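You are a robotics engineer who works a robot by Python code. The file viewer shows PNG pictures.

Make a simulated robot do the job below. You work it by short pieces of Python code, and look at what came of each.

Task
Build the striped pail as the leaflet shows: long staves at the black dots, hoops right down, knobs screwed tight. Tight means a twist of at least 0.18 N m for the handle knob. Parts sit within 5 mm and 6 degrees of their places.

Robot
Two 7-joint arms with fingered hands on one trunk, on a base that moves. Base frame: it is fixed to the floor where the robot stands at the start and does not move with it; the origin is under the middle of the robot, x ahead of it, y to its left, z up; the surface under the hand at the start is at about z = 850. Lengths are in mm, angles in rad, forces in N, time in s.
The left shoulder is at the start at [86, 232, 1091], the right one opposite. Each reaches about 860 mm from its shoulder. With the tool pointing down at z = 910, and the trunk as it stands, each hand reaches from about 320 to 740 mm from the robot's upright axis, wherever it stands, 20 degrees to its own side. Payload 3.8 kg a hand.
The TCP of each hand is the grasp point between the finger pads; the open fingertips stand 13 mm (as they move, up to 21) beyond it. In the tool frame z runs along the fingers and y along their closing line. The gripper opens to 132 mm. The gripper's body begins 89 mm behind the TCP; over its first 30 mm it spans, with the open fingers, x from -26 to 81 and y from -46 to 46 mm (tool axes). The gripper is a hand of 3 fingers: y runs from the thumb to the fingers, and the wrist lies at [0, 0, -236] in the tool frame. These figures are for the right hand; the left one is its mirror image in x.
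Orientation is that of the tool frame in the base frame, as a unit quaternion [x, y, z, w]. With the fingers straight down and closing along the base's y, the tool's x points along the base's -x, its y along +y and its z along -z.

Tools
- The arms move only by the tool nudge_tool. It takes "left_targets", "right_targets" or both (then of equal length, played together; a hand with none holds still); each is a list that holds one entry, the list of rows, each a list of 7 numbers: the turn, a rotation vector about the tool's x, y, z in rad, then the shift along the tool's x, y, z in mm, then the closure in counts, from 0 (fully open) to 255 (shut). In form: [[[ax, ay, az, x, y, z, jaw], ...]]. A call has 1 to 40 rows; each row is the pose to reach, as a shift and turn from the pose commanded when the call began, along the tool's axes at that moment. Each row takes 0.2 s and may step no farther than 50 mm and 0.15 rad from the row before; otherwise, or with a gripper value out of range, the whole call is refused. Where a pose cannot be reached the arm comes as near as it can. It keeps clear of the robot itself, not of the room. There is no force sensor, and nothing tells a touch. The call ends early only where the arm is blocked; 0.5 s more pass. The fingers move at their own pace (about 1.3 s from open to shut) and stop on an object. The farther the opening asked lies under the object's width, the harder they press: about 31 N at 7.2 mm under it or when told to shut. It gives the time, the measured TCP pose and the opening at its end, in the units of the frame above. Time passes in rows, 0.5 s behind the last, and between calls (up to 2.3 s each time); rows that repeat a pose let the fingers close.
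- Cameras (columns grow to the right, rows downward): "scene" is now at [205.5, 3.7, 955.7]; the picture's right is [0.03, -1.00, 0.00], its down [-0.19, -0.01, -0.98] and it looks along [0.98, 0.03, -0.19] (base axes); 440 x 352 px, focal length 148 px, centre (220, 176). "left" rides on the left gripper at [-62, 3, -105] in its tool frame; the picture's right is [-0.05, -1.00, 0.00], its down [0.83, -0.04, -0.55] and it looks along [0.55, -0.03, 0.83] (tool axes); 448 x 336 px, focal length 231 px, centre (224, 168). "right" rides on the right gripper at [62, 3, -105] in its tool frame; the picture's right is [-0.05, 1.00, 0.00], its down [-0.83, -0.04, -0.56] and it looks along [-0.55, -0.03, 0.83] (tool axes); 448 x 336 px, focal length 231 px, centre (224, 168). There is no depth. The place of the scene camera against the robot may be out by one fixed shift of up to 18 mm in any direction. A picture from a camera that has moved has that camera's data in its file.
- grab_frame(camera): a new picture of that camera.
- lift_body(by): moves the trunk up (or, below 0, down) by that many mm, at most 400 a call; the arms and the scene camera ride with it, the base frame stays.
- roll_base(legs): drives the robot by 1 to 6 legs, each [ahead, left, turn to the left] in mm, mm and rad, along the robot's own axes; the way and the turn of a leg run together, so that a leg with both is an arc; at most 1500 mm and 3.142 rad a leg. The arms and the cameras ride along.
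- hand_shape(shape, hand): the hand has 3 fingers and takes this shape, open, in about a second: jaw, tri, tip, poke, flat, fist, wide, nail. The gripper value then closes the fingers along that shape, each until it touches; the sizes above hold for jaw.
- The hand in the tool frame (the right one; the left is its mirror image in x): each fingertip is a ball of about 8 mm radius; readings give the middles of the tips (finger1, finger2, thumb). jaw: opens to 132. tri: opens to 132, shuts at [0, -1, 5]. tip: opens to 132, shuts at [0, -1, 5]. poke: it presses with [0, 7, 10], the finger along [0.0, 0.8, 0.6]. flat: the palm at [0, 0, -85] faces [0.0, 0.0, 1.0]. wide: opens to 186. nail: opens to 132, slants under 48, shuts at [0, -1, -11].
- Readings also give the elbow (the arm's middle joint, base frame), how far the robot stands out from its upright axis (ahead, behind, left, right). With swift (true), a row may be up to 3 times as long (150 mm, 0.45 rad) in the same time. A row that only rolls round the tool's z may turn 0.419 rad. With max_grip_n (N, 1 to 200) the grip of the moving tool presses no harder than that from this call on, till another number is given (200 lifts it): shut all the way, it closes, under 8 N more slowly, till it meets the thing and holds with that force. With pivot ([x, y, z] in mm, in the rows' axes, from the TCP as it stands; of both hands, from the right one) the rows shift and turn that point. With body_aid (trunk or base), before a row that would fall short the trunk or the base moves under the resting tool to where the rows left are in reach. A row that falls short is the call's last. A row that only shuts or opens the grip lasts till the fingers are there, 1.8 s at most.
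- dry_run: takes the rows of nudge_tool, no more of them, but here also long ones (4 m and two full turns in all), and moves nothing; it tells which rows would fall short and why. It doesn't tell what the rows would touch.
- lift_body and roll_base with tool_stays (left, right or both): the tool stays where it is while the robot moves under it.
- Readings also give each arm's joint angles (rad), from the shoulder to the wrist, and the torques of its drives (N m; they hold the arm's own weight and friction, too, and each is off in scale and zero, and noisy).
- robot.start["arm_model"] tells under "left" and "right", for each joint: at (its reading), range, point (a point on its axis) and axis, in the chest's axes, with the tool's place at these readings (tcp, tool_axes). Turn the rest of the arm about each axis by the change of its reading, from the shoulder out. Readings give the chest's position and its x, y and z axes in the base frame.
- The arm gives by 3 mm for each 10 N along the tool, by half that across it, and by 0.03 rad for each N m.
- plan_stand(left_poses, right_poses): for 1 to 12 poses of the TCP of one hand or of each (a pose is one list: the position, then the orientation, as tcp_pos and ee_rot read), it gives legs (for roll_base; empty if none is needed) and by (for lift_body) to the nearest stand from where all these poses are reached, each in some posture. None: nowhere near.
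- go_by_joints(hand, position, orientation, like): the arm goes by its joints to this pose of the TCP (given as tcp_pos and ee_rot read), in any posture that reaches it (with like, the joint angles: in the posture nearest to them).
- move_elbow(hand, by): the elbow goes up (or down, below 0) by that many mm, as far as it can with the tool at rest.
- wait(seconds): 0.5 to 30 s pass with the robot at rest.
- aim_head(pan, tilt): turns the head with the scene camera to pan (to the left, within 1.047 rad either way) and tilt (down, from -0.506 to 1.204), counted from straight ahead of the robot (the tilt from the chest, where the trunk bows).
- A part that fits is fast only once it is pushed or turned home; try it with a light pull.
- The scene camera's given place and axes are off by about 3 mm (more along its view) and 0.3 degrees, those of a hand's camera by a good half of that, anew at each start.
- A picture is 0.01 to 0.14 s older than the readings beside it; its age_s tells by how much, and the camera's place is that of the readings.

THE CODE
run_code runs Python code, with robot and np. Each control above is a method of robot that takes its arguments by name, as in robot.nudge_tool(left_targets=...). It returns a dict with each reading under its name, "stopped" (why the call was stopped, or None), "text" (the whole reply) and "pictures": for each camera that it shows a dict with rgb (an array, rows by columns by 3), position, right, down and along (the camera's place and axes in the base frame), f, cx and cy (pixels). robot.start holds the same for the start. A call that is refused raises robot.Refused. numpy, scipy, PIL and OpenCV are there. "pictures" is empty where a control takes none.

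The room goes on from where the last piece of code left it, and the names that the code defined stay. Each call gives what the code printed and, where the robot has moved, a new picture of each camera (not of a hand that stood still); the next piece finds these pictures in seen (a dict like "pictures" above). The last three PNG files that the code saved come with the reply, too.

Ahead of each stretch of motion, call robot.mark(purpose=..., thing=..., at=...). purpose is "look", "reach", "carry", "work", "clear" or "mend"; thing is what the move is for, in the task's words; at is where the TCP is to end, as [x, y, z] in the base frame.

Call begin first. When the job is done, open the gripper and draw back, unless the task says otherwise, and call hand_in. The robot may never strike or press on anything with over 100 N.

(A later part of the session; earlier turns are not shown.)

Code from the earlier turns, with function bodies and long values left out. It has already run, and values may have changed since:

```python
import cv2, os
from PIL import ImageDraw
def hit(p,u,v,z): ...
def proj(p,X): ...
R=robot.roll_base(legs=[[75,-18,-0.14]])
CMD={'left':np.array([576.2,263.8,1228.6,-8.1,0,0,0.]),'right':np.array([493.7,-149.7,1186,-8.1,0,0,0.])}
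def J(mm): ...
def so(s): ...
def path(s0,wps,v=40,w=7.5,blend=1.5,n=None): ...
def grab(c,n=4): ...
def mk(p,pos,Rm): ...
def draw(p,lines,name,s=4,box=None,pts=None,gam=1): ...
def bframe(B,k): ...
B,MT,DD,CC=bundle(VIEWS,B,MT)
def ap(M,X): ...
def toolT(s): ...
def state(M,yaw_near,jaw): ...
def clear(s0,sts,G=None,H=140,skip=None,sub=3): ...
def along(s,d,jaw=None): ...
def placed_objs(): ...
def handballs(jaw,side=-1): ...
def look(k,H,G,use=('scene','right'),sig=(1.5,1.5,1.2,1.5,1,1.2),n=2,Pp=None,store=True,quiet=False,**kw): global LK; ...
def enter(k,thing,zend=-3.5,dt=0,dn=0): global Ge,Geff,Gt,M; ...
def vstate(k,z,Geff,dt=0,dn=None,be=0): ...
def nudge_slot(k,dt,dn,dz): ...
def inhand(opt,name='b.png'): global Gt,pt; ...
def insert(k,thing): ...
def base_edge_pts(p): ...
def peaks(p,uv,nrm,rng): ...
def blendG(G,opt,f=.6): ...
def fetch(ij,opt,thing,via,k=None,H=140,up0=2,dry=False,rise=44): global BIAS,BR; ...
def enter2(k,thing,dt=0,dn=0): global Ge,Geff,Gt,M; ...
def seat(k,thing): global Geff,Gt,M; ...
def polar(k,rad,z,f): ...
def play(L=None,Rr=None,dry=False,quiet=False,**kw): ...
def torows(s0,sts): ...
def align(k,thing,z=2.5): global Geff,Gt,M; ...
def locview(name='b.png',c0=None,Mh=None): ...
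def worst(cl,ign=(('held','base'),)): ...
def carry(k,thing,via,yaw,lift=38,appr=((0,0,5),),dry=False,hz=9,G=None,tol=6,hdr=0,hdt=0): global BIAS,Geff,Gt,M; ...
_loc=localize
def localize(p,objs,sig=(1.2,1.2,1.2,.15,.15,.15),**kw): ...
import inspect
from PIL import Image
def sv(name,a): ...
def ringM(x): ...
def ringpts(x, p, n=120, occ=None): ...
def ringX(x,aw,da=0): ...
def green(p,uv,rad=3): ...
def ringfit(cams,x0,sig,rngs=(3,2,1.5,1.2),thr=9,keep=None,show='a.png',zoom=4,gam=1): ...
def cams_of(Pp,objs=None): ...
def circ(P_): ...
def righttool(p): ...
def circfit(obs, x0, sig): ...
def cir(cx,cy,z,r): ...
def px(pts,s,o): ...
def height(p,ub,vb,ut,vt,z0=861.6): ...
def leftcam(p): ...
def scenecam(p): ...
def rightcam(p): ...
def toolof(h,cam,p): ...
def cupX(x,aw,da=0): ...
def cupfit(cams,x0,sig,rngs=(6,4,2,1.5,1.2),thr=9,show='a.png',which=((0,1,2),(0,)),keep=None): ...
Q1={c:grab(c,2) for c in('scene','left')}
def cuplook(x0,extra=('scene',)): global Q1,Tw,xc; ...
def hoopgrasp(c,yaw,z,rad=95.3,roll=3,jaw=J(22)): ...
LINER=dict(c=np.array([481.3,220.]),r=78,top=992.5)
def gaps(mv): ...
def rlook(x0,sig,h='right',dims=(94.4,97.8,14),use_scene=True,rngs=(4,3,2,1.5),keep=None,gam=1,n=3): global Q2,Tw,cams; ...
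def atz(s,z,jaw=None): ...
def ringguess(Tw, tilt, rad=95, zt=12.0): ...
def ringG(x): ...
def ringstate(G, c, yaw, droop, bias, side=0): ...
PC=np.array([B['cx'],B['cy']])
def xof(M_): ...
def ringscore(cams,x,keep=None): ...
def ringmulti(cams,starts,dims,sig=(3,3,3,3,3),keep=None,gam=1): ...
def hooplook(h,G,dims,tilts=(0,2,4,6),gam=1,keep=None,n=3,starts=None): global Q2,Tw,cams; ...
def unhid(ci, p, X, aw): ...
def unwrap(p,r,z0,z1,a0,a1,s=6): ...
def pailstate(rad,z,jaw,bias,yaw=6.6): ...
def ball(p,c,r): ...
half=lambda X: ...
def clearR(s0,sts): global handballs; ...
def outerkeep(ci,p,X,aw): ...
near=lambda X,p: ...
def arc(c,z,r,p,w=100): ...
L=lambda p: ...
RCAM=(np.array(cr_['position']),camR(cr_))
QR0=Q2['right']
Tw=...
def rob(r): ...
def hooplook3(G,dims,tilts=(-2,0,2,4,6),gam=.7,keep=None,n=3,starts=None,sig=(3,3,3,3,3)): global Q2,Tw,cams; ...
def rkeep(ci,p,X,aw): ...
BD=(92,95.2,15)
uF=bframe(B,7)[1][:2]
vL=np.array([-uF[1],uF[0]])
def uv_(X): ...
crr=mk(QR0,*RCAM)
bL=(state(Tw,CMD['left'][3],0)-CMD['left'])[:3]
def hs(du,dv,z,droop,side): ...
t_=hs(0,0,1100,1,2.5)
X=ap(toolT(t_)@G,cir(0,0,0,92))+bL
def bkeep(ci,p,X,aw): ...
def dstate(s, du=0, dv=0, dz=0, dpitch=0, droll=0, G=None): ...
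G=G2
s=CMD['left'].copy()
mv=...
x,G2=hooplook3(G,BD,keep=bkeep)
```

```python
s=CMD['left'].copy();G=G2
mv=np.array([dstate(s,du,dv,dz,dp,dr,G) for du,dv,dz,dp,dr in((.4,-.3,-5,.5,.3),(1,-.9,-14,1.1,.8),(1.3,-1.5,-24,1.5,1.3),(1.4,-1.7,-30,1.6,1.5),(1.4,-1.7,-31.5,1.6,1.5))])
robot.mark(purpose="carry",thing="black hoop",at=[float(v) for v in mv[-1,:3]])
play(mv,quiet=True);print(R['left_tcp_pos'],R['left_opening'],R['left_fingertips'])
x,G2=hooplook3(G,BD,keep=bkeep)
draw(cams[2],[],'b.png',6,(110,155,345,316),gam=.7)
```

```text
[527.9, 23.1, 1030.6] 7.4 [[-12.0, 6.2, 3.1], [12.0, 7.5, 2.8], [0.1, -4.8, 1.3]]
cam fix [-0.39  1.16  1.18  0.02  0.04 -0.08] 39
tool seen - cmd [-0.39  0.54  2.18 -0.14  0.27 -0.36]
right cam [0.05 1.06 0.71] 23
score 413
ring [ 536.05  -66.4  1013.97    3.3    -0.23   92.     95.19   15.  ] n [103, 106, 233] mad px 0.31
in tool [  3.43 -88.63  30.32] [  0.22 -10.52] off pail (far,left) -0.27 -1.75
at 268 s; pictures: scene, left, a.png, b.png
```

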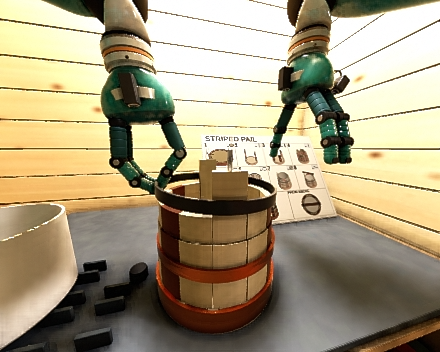

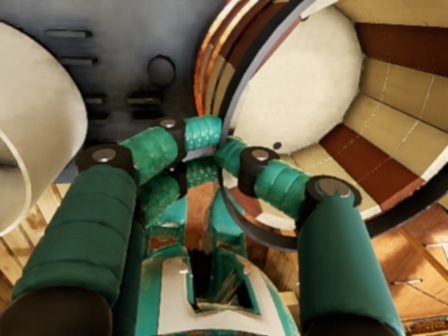

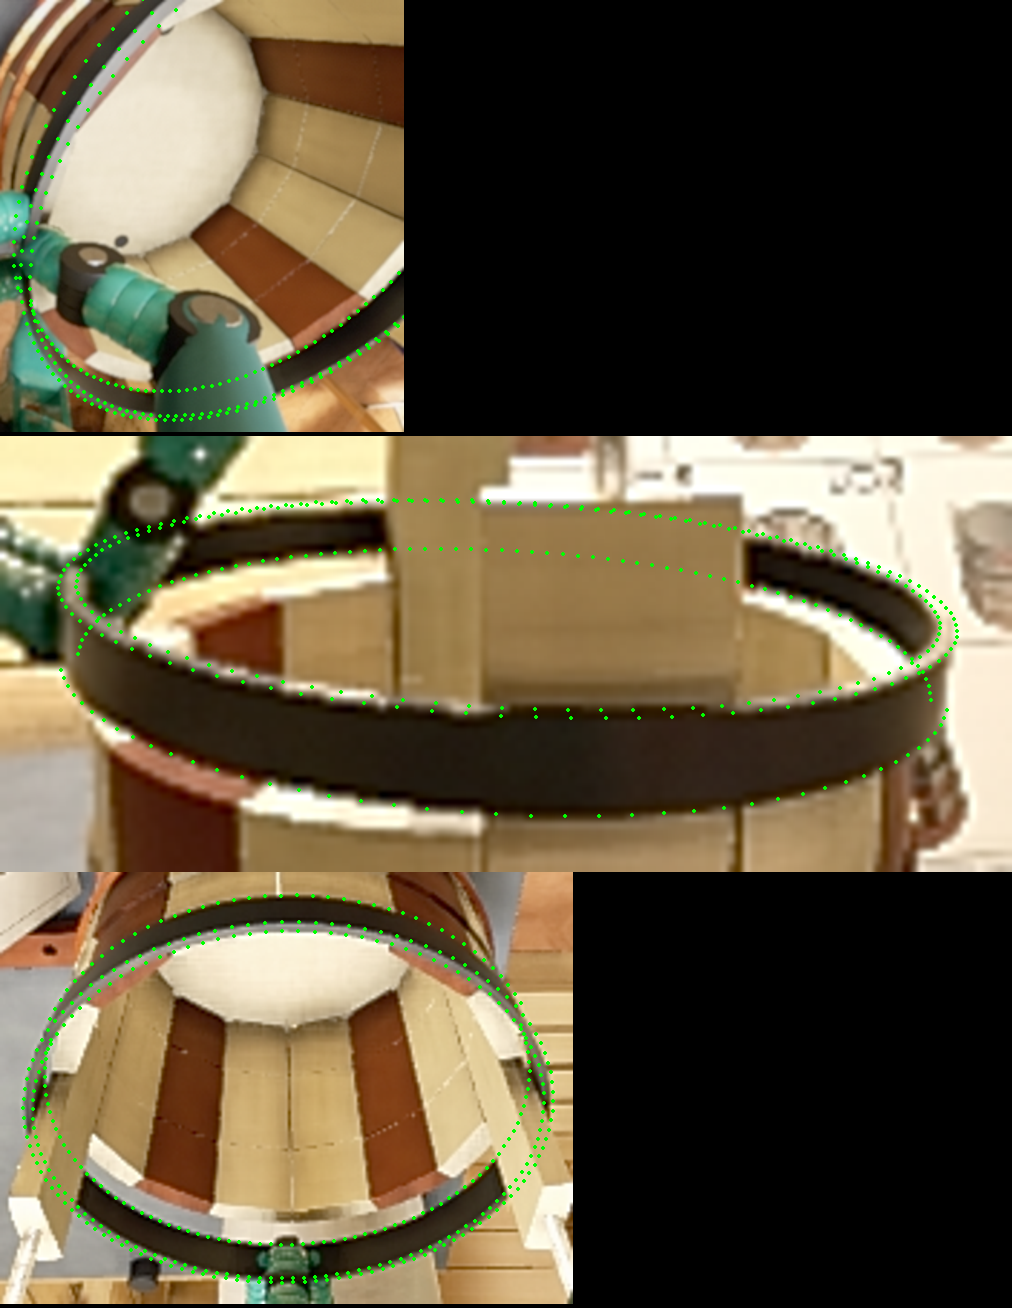

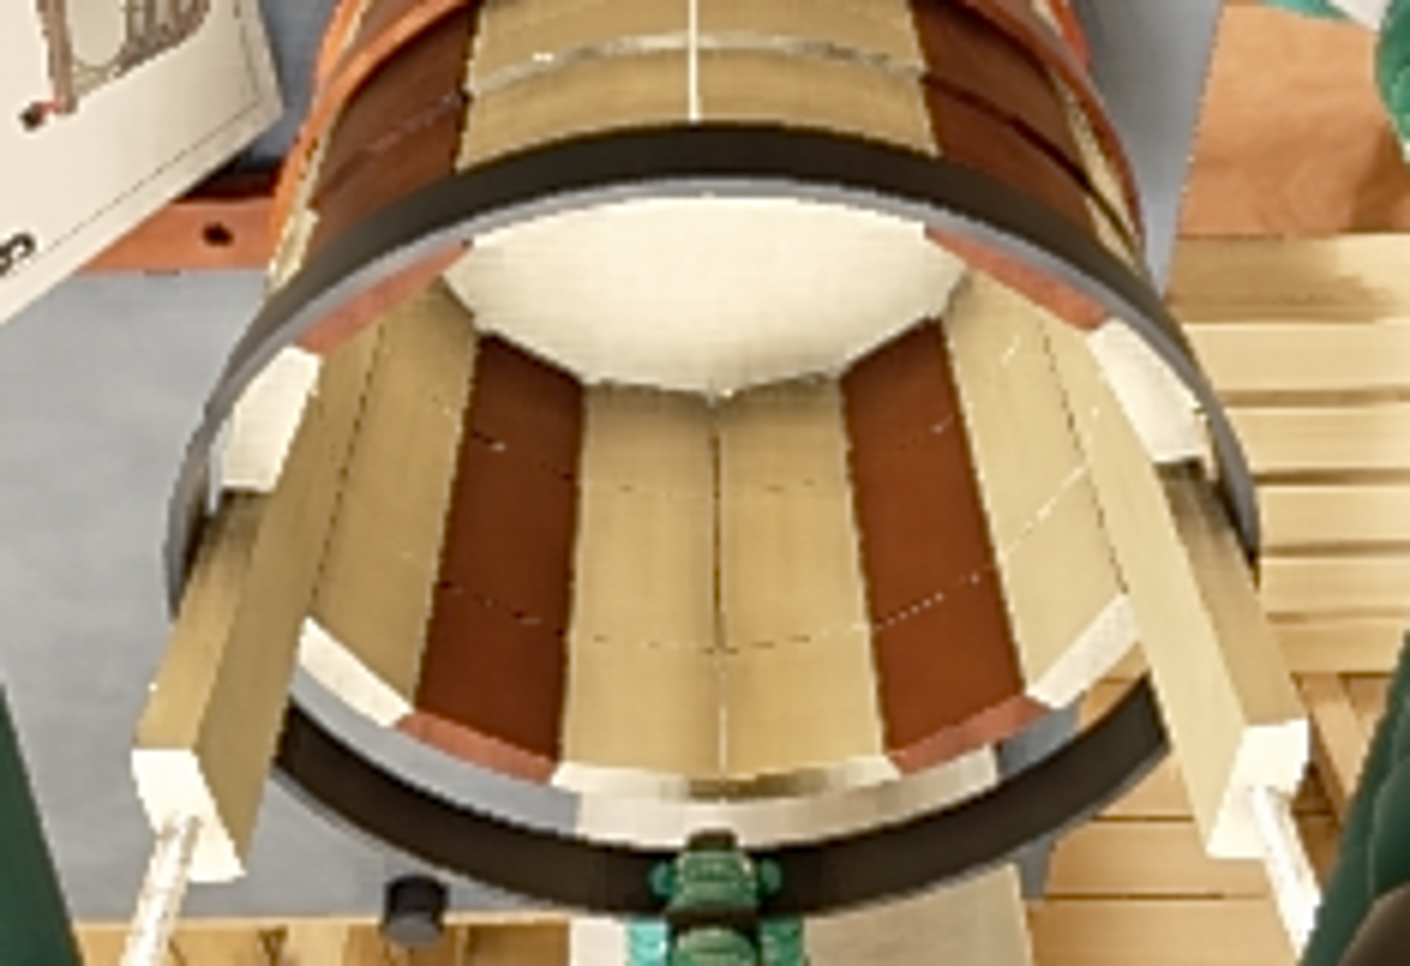

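```python
s=CMD['left'].copy();G=G2
mv=np.array([dstate(s,du,dv,dz,dp,dr,G) for du,dv,dz,dp,dr in((0,0,-3,0,0),(0,.2,-5.5,0,-.3),(0,1.3,-7,0,-.8),(0,1.5,-9.5,0,-1.6),(0,1.3,-11,0,-2.4))])
robot.mark(purpose="carry",thing="black hoop",at=[float(v) for v in mv[-1,:3]])
play(mv,quiet=True);print(R['left_tcp_pos'],R['left_opening'],R['left_fingertips'],R['left_joint torques'])
x,G2=hooplook3(G,BD,keep=bkeep)
draw(cams[2],[],'b.png',6,(110,155,345,316),gam=.7)
```

```text
[526.8, 25.3, 1018.9] 7.5 [[-12.0, 6.2, 3.1], [12.0, 7.5, 2.8], [0.6, -5.4, 0.1]] [16.2, 2.27, 4.31, -2.67, -0.27, -0.04, 0.06]
cam fix [-0.92  0.85  0.43  0.03  0.07 -0.07] 37
tool seen - cmd [-0.27 -0.1   5.71 -0.31  0.46 -0.3 ]
right cam [-0.19  0.51 -0.03] 23
score 341
ring [ 536.62  -64.54 1006.94    0.77   -0.65   92.     95.2    15.  ] n [53, 93, 230] mad px 0.26
in tool [  2.45 -87.64  29.62] [  0.15 -10.29] off pail (far,left) 0.51 0.03
at 269 s; pictures: scene, left, a.png, b.png
```

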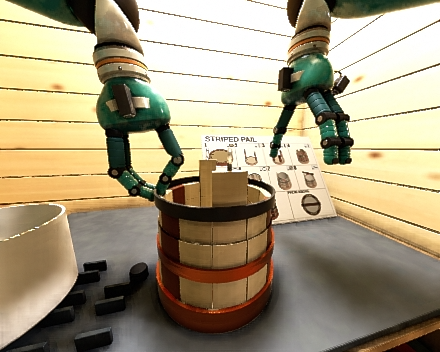

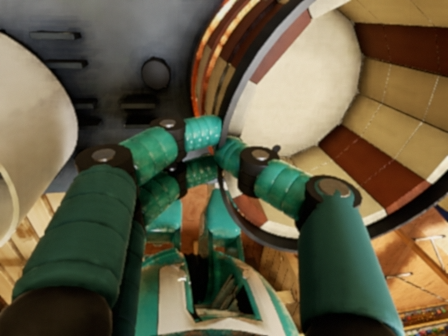

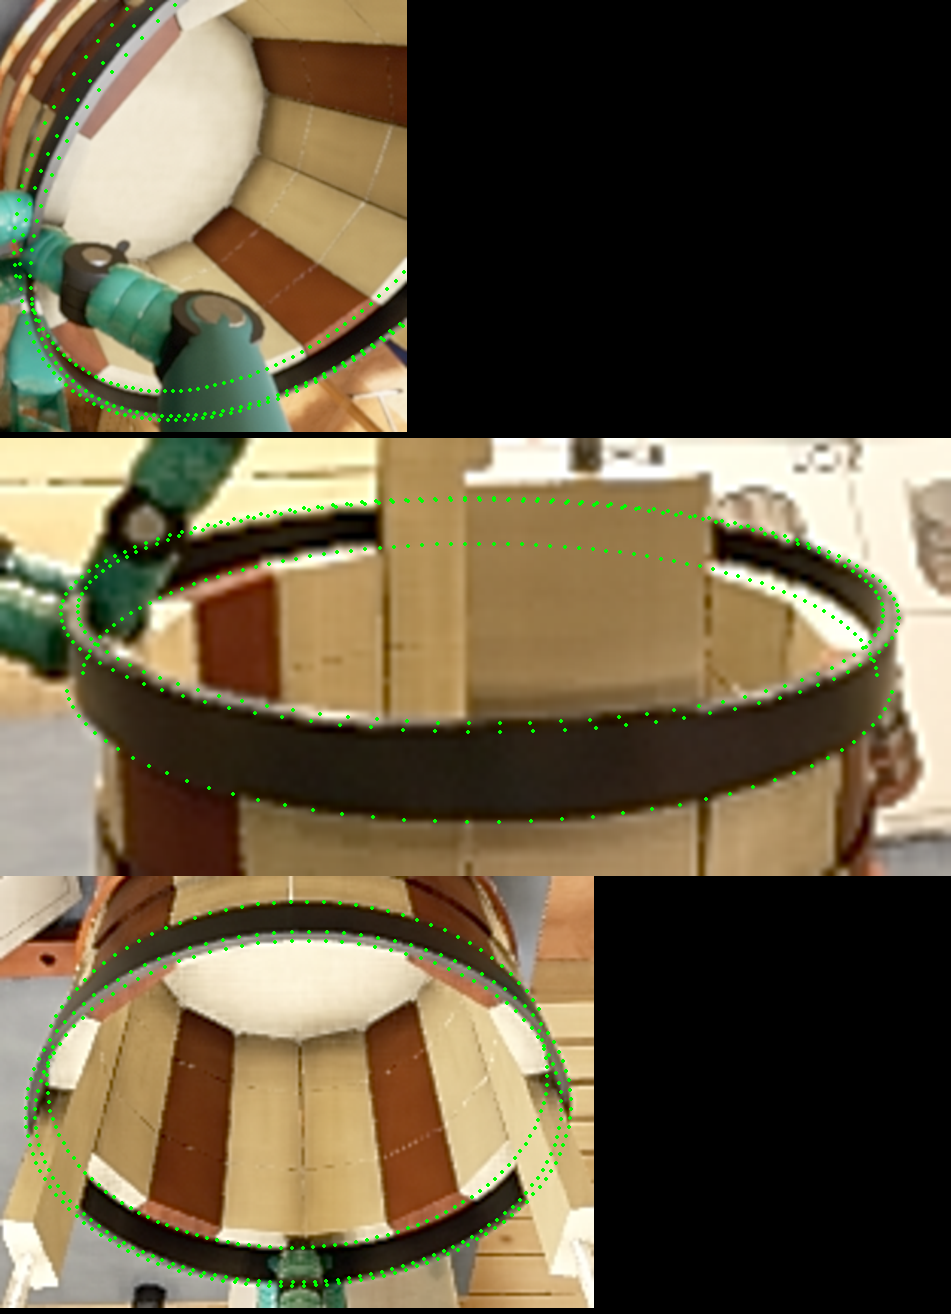

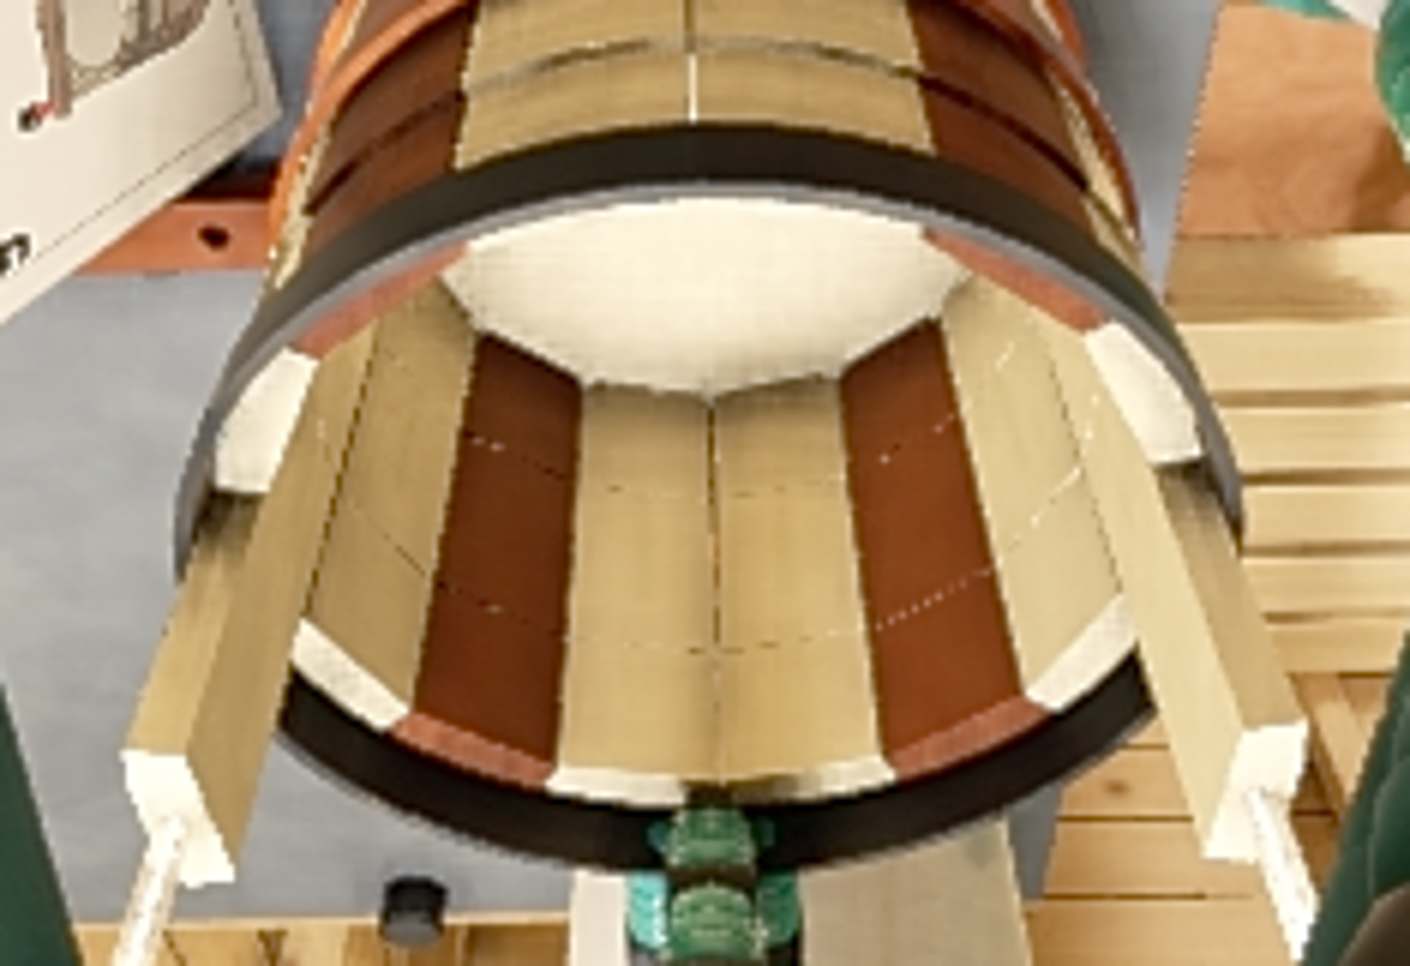

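```python
s=CMD['left'].copy()
robot.mark(purpose="clear",thing="black hoop",at=[float(v) for v in along(s,8)[:3]])
play([along(s,3.5,255),along(s,4.5,J(22)),along(s,9,J(40))],quiet=True);print(R['left_tcp_pos'],R['left_opening'],R['left_fingertips'],R['left_joint torques'])
Q2={c:grab(c,3) for c in('scene','right','left')}
sv('a.png',cv2.resize(Q2['scene']['rgb'][140:340,120:320],None,fx=6,fy=6,interpolation=cv2.INTER_CUBIC))
draw(Q2['right'],[],'b.png',6,(110,105,345,316),gam=.7)
```

```text
[528.3, 25.2, 1025.7] 41.0 [[-11.8, 27.1, 4.7], [12.0, 27.3, 5.0], [-0.5, -29.2, 3.9]] [20.88, 2.73, 7.1, -4.47, 0.12, -0.07, -0.02]
at 271 s; pictures: scene, left, a.png, b.png
```

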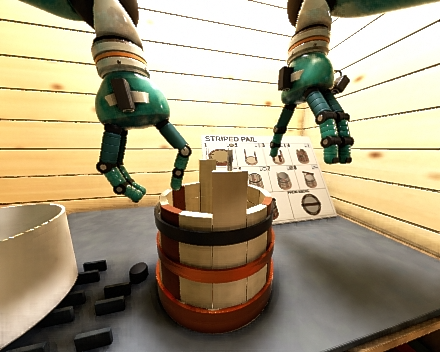

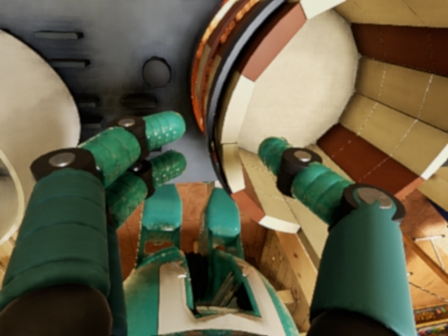

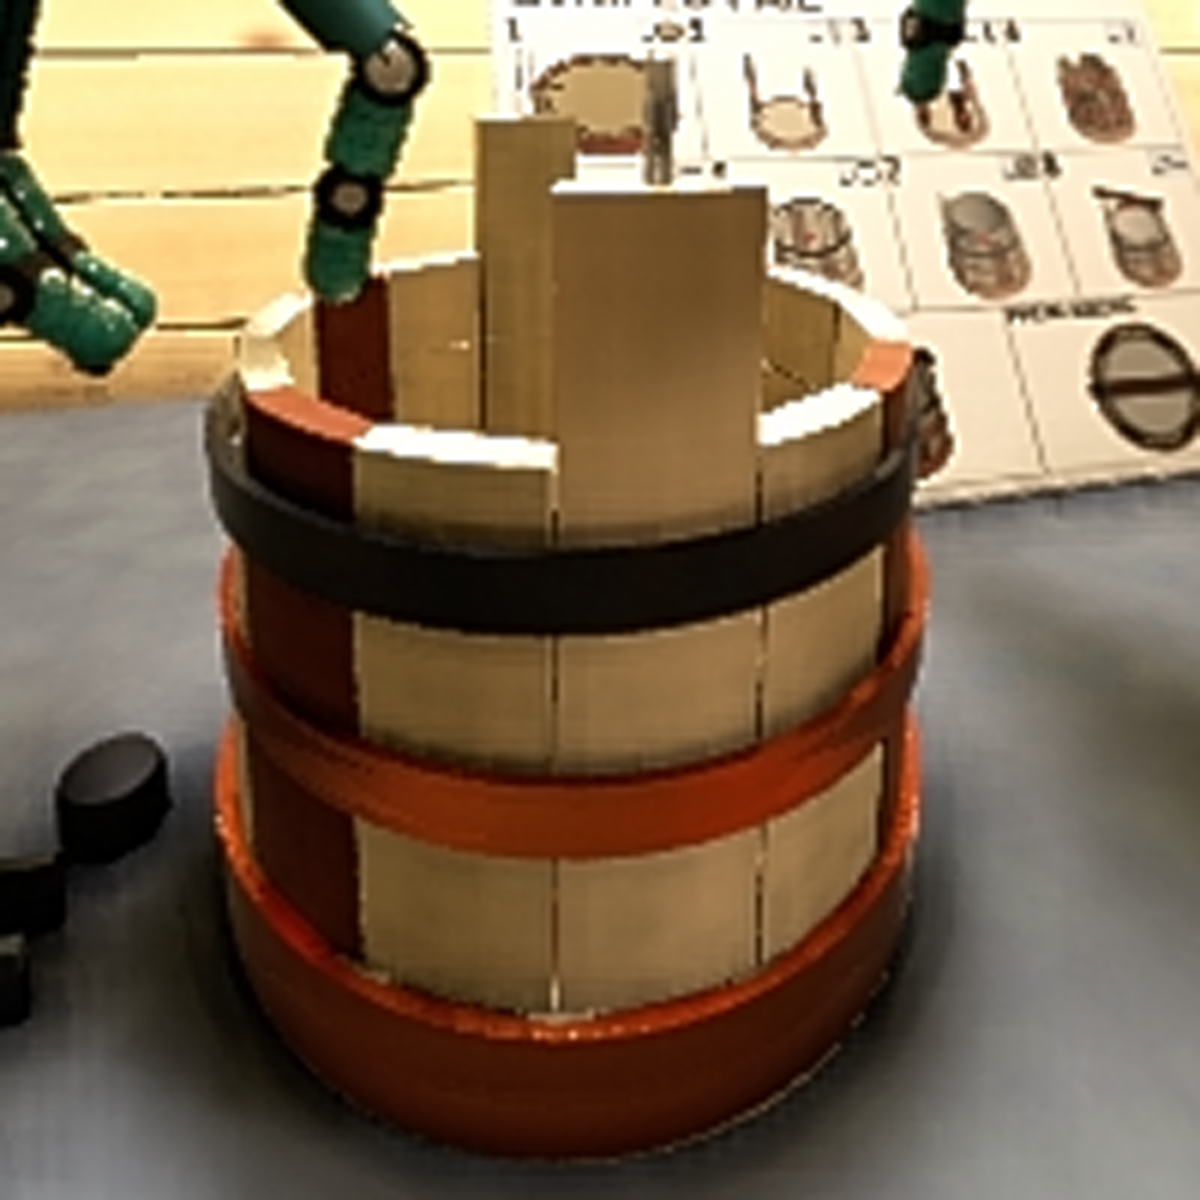

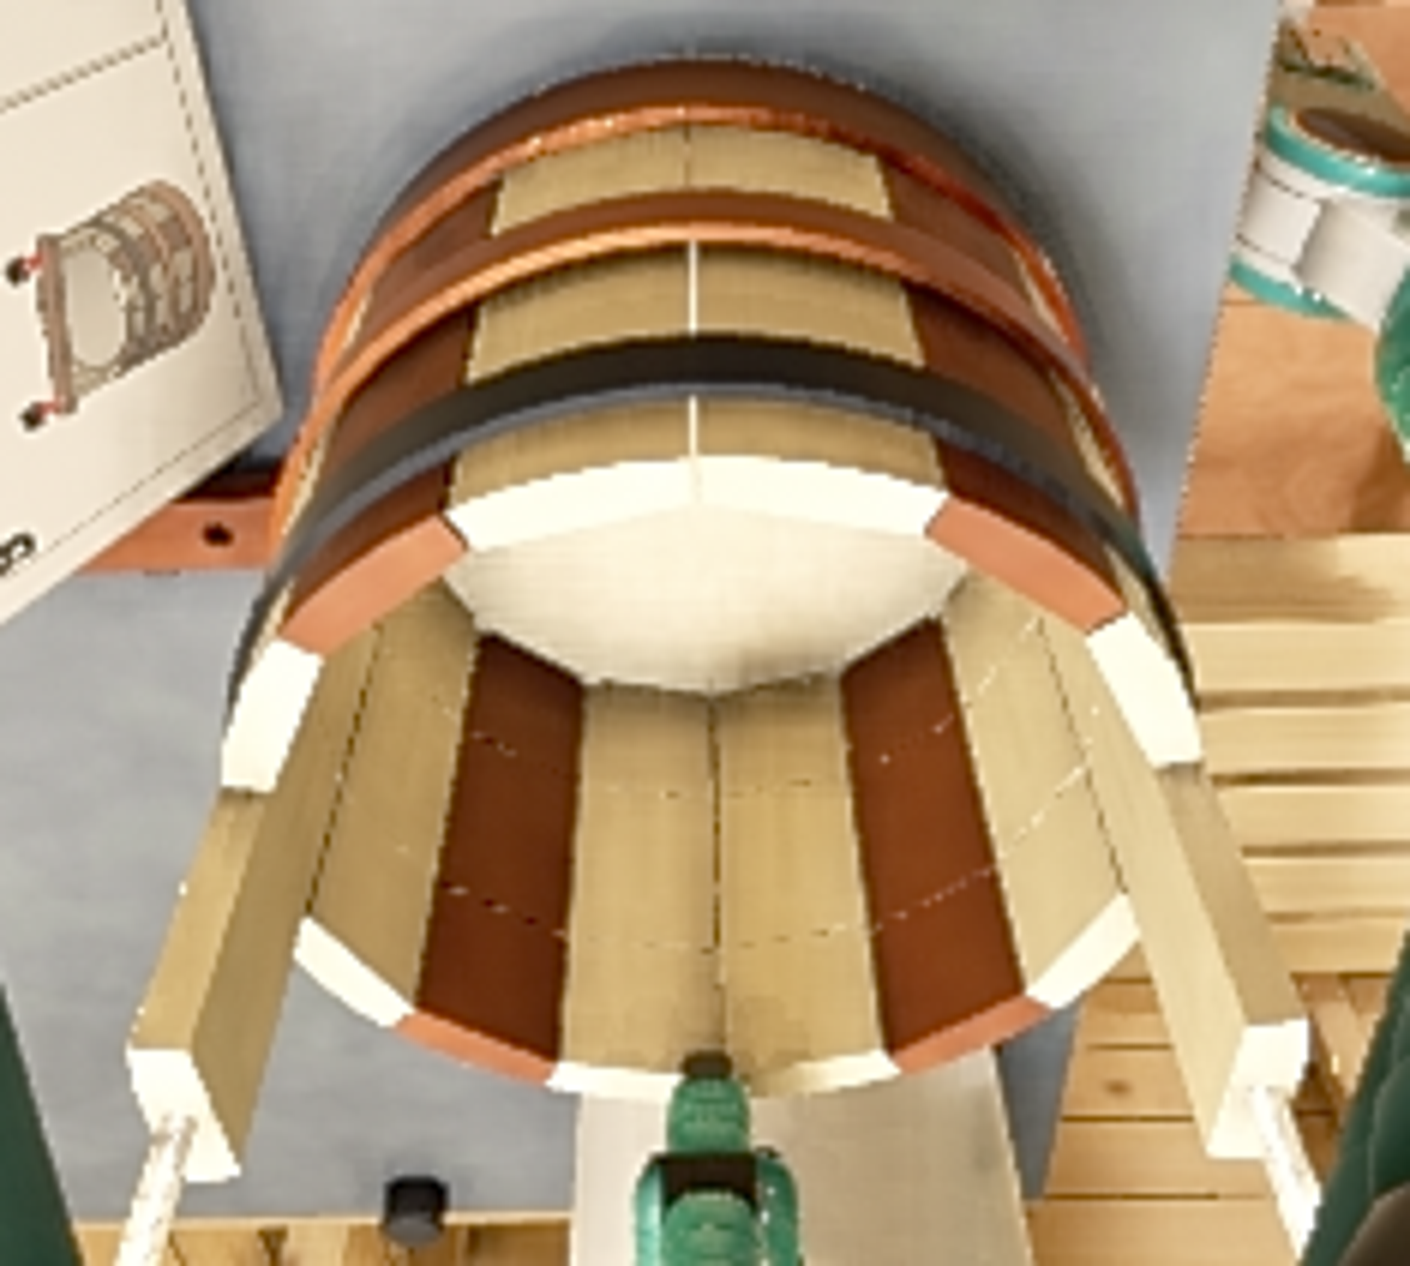

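```python
ch,d,e=_loc(leftcam(Q2['left']),placed_objs(),sig=(1.2,1.2,1.2,.15,.15,.15));cr,d,e=_loc(rightcam(Q2['right']),placed_objs(),sig=(1.2,1.2,1.2,.15,.15,.15));cams=[ch,scenecam(Q2['scene']),cr]
xB=ringfit(cams,[*PC,978.5,0,0,*BD],[2,2,2,1,1,.01,.01,.01],rngs=(1.5,1.2,1.2),keep=outerkeep,show=None);print(uv_(xB))
xR=ringfit(cams[1:],[PC[0],PC[1]-2,931.5,0,0,94.4,97.7,15],[2,2,2,1,1,.01,.01,.01],rngs=(1.5,1.2,1.2),keep=outerkeep,show=None);print(uv_(xR))
def topview(p,z,s=5,R_=105,rings=(77.8,80.5,91.5),gam=1):
    n=int(2*R_*s);a=(np.arange(n)+.5)/s-R_;U,V=np.meshgrid(-a,-a,indexing='ij');X=np.stack([PC[0]+U*uF[0]+V*vL[0],PC[1]+U*uF[1]+V*vL[1],np.full_like(U,z)],-1)
    uv=proj(p,X).astype(np.float32)-.5;im=cv2.remap((255*(np.asarray(p['rgb'])/255)**gam).astype(np.float32),uv[...,0],uv[...,1],cv2.INTER_CUBIC)
    I=Image.fromarray(np.clip(im,0,255).astype(np.uint8));D=ImageDraw.Draw(I)
    for r_,c_ in zip(rings,((255,0,255),(0,255,255),(0,255,0))): D.ellipse([(R_-r_)*s,(R_-r_)*s,(R_+r_)*s,(R_+r_)*s],outline=c_)
    return I
topview(cr,1009,6).save('a.png');topview(ch,1009,6).save('b.png')
```

```text
ring [536.02 -64.24 979.63  -0.31  -0.95  92.    95.2   15.  ] n [55, 103, 114] mad px 0.24
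[-0.05  0.4 ]
ring [535.58 -65.43 933.14   0.53  -0.04  94.4   97.7   15.  ] n [109, 122] mad px 0.22
[-0.63 -0.74]
at 271 s; pictures: a.png, b.png
```

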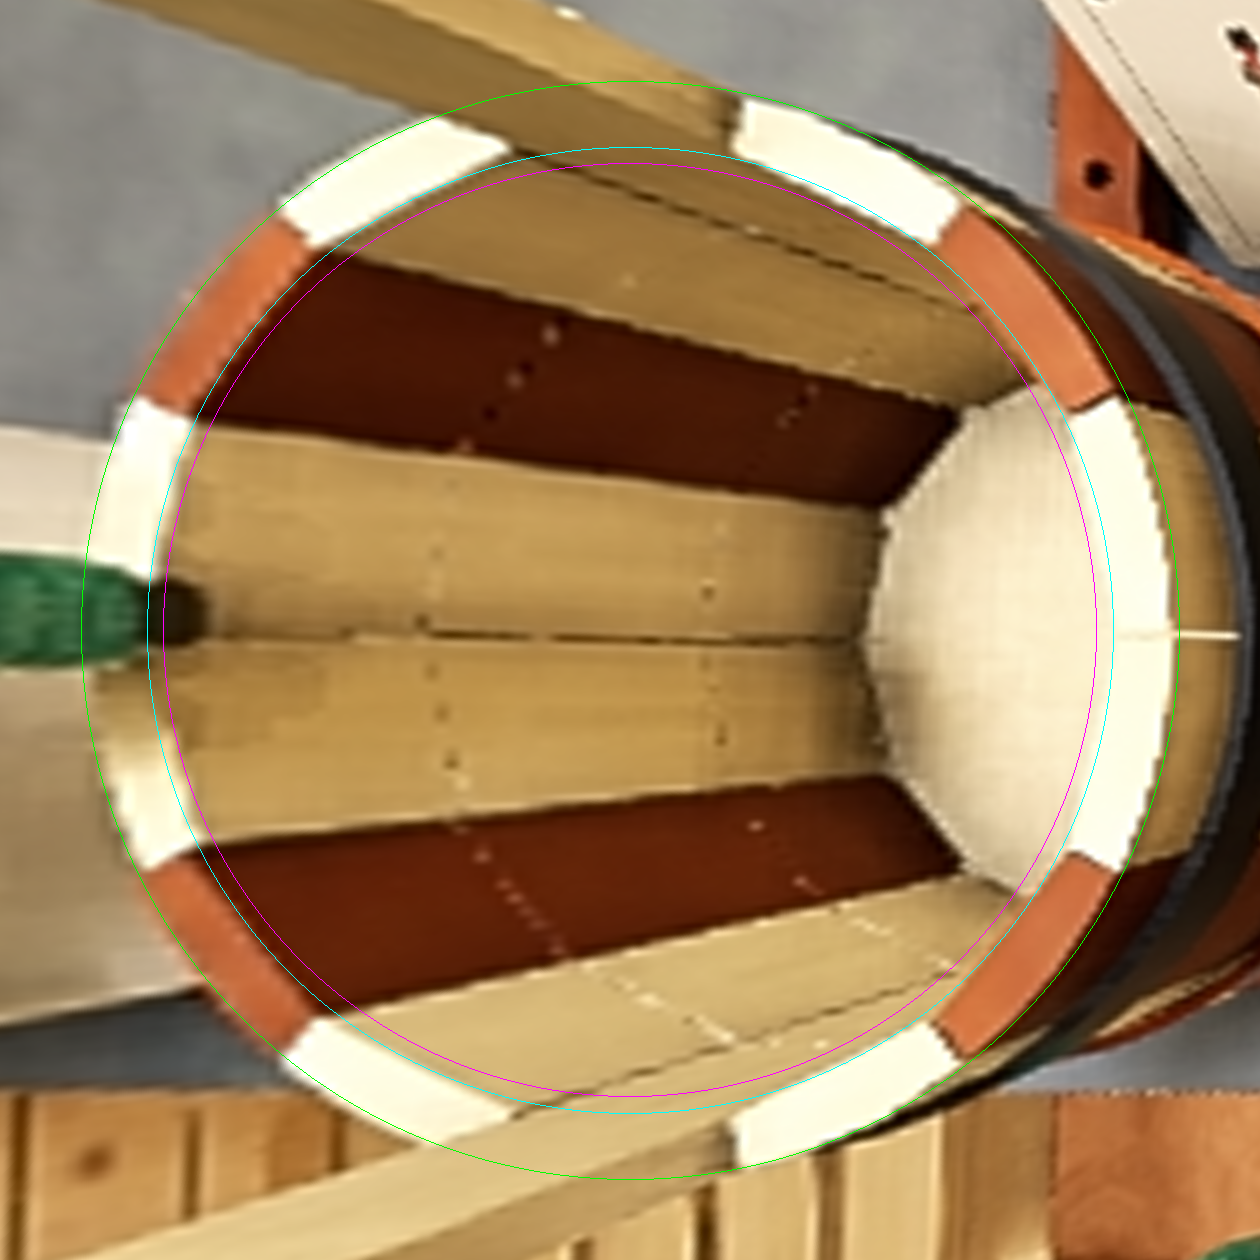

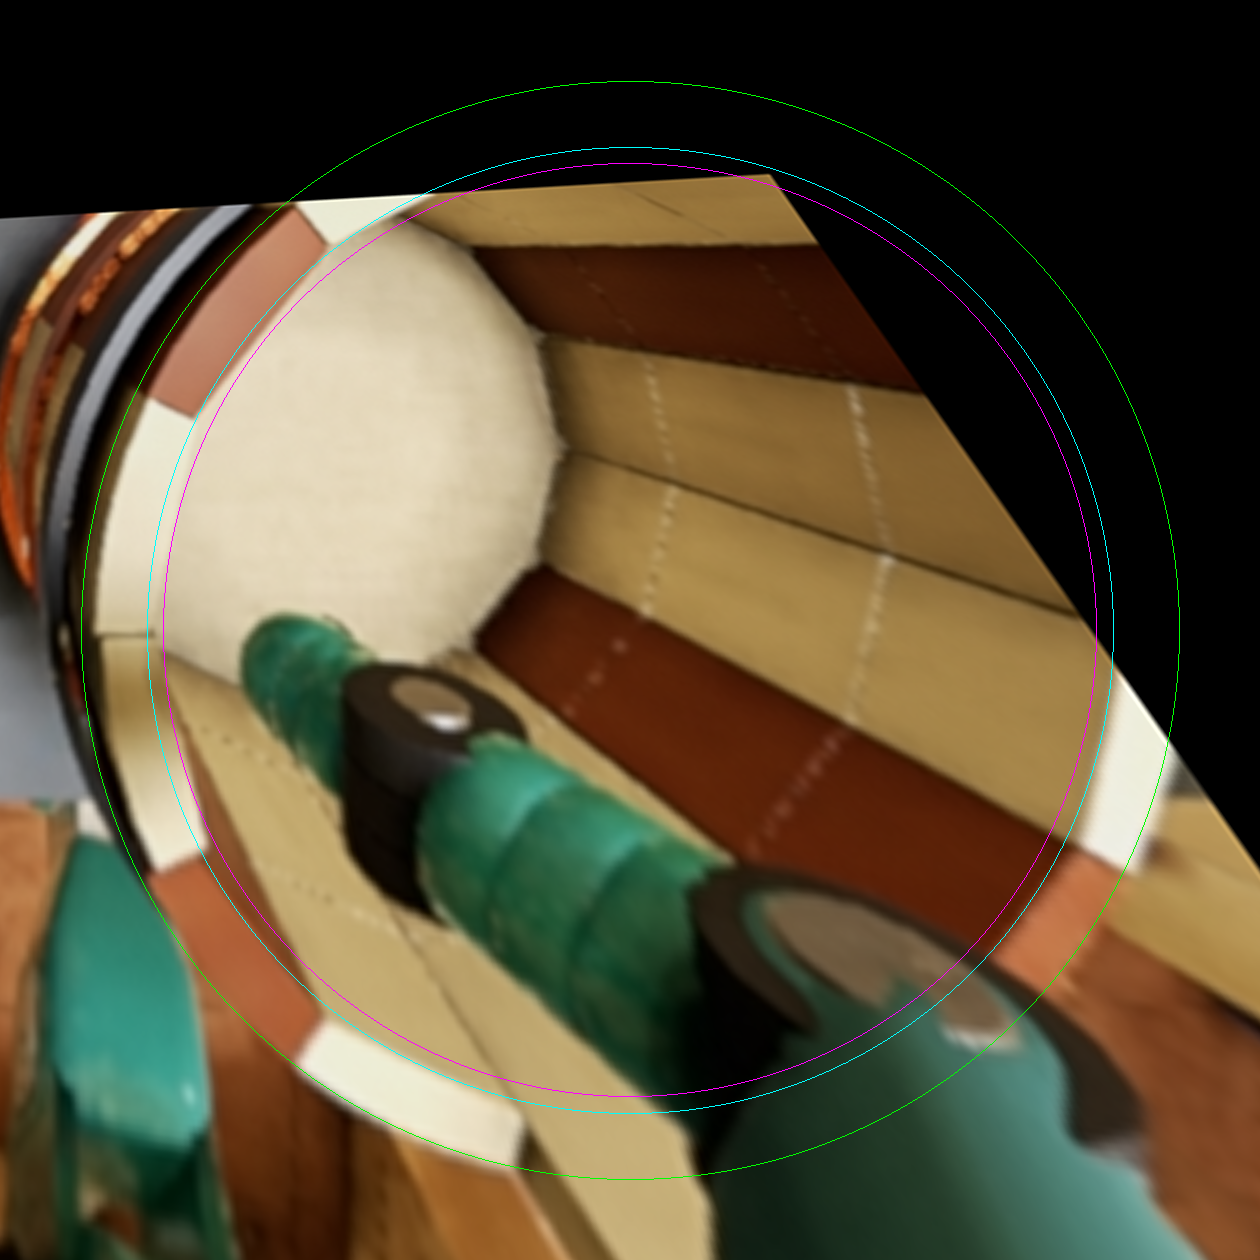

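```python
topview(cr,1059,6).save('b.png')
s=CMD['left'].copy();yw=35;ty_=np.array([-np.sin(np.radians(yw)),np.cos(np.radians(yw))])
g=np.array([*(LINER['c']-1.2*ty_-[1.6,-1.3]),966,yw,0,0,J(88)])
mv=path(s,[s+[-2,12,16,0,0,3,0],[492,170,1035,28,0,0,J(75)],g+[1,-3,48,-1,0,0,0],along(g,22),g],v=34,w=8,blend=1.5);BIAS=np.array([1,-1,1.5]);print(mv.round(),clear(s,mv))
for st in mv:
    hb=handballs(st[6]);X=ap(toolT(st),hb[:,:3])+BIAS;print(round((np.hypot(np.linalg.norm(X[:,:2]-LINER['c'],axis=1)-76.1,np.maximum(X[:,2]-992.5,0))-hb[:,3]-1.7).min(),1),end=' ')
```

```text
[[ 528.   33. 1031.    7.    0.   -8.  177.]
 [ 523.   55. 1039.    9.    0.   -6.  169.]
 [ 515.   84. 1039.   14.    0.   -4.  154.]
 [ 507.  114. 1038.   19.    0.   -3.  139.]
 [ 499.  143. 1036.   24.    0.   -1.  124.]
 [ 492.  173. 1032.   28.    0.   -0.  109.]
 [ 485.  200. 1021.   32.    0.    0.   94.]
 [ 481.  217. 1001.   34.    0.    0.   86.]
 [ 480.  220.  976.   35.    0.    0.   85.]
 [ 480.  220.  966.   35.    0.    0.   85.]] {('hand', 'slot11'): (11.9, 0.3), ('hand', 'slot10'): (11.2, 0.0), ('hand', 'liner'): (-33.4, 9.7)}
80.2 67.2 42.1 30.0 40.4 31.0 16.1 11.3 7.8 7.7
at 271 s; pictures: b.png
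```

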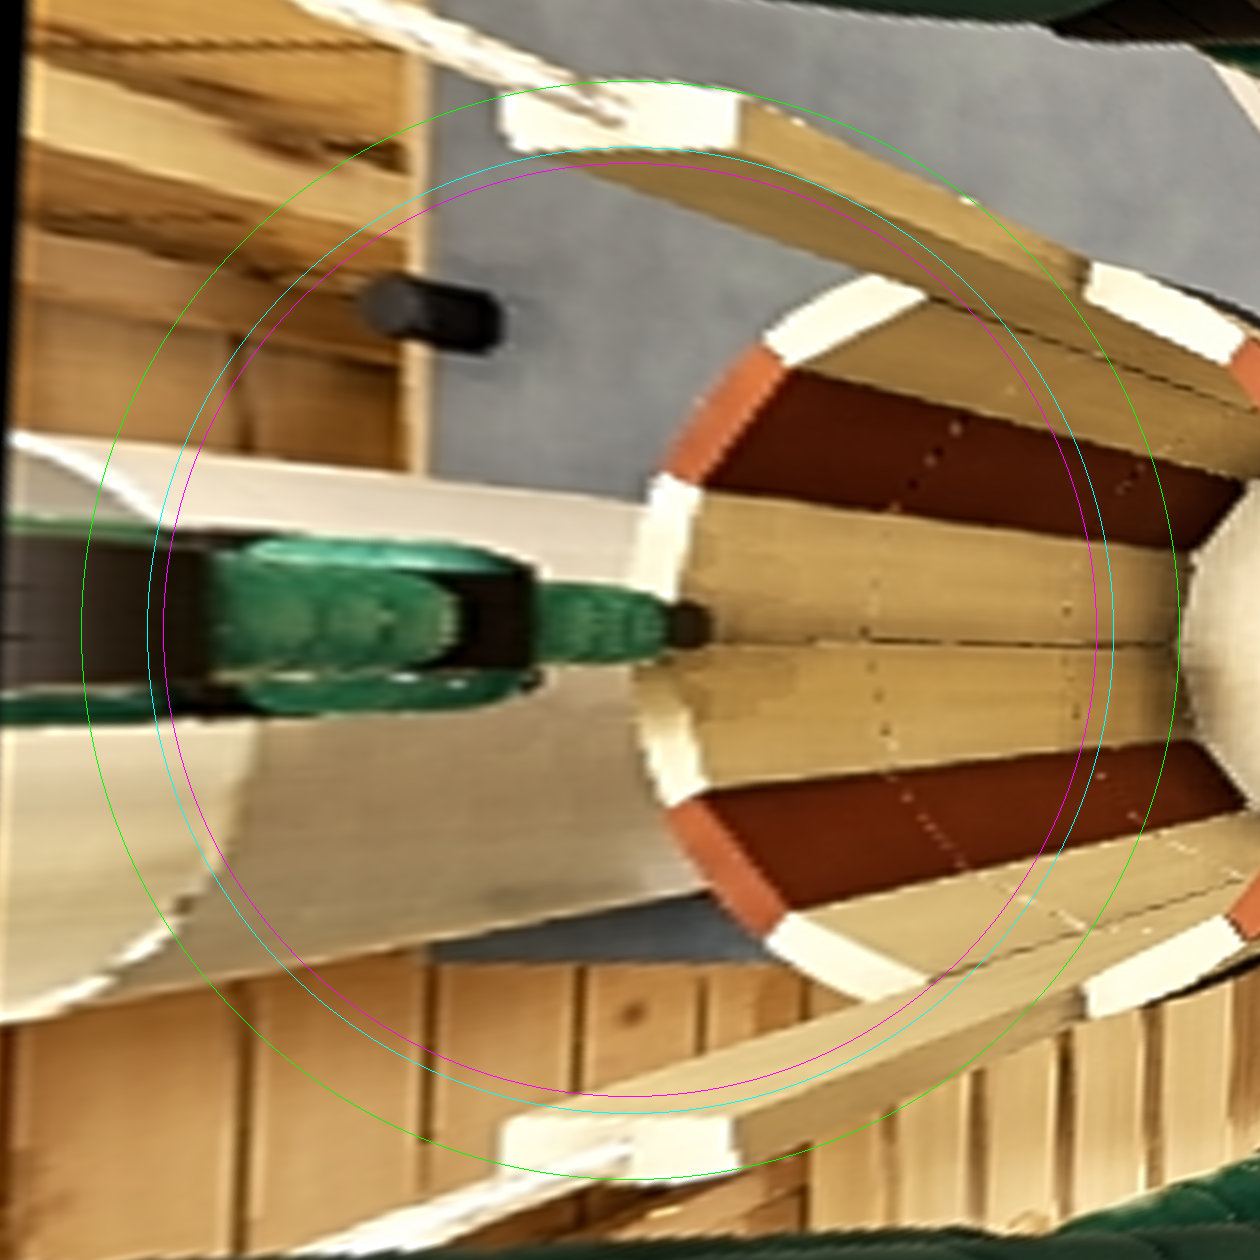

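```python
robot.mark(purpose="reach",thing="liner",at=[float(v) for v in g[:3]])
play(mv,quiet=True);print(R['left_tcp_pos'],R['left_opening'],R['left_fingertips'],R['left_joint angles'])
GL=cuplook([0,1.2,-25.5])
```

```text
[478.4, 218.1, 964.3] 83.0 [[-12.1, 51.2, 4.4], [12.9, 50.7, 5.6], [-0.1, -51.7, 3.6]] [1.819, 1.527, -1.772, 2.164, -1.415, 1.222, 0.12]
cup [477.53 221.49 991.91   0.07  -1.59  74.46  77.8  109.6   75.06] [171] 0.33
tool [480.7  220.91 965.5   34.93   0.31  -0.49   0.  ] in tool [  2.13   2.07 -26.44]
at 273 s; pictures: scene, left, a.png
```

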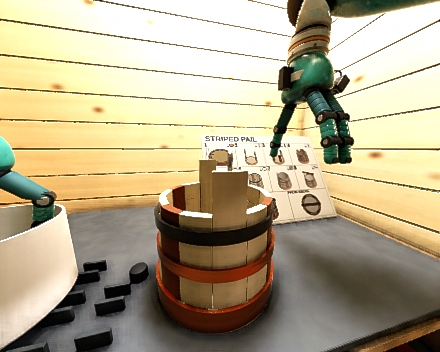

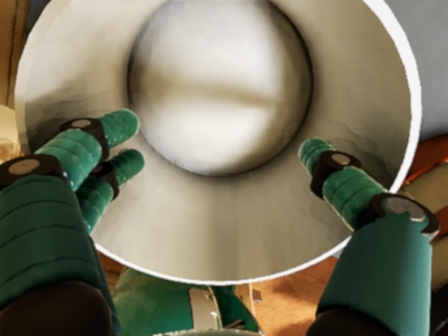

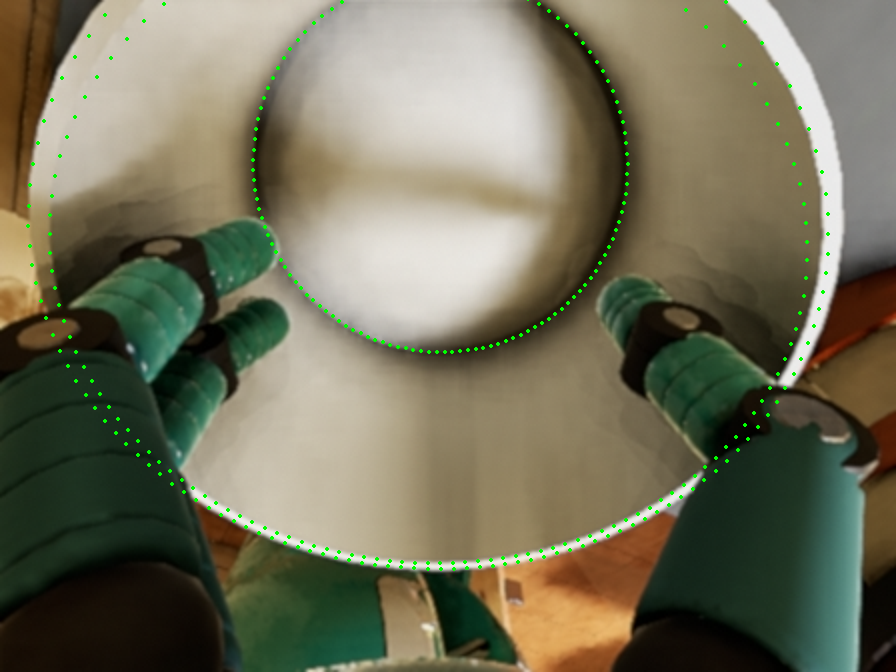

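```python
src=inspect.getsource(cupfit).replace("np.concatenate([((proj(p,cupX(xx,aw))-e)*nr).sum(1)/.4 for p,aw,e,nr in S_ if len(aw)]+[d])","np.concatenate([rob(((proj(p,cupX(xx,aw))-e)*nr).sum(1)/.4) for p,aw,e,nr in S_ if len(aw)]+[d*2])").replace(",loss='soft_l1'","")
exec(src)
cl_=leftcam(Q1['left']);xc=cupfit([cl_],[481.3,220.5,992.5,0,0,74.47,77.8,109.6,74.9],[3,3,3,.3,.3,.01,.01,.01,.01],rngs=(4,3,2,1.5));GL=ap(np.linalg.inv(Tw),xc[:3]);print(GL)
if np.linalg.norm(GL[:2]-[0,1])<3:
    s=CMD['left'].copy()
    robot.mark(purpose="carry",thing="liner",at=[float(v) for v in along(s,40)[:3]])
    play([along(s,0,J(100)),along(s,0,J(112)),along(s,0,J(124))]+[along(s,d,J(124)) for d in(4,13,26,40)],quiet=True);print(R['left_tcp_pos'],R['left_opening'],R['left_fingertips'],R['left_joint torques'])
    GL=cuplook(GL+[0,1,.5])
```

```text
cup [481.46 221.75 992.24   0.06  -0.    74.47  77.8  109.6   74.9 ] [206] 0.27
[ -1.25   0.02 -26.74]
[478.6, 219.3, 1004.5] 118.6 [[-12.0, 66.7, 6.2], [11.9, 65.9, 7.1], [-0.2, -63.4, 6.5]] [15.67, 1.5, 6.93, -4.23, 0.01, 0.05, -0.02]
cup [ 480.33  222.34 1032.77    0.38    0.03   74.47   77.8   109.6    74.9 ] [206] 0.25
tool [ 480.67  220.33 1006.82   34.83    0.18   -0.52    0.  ] in tool [ -0.94   1.61 -25.95]
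at 277 s; pictures: scene, left, a.png
```

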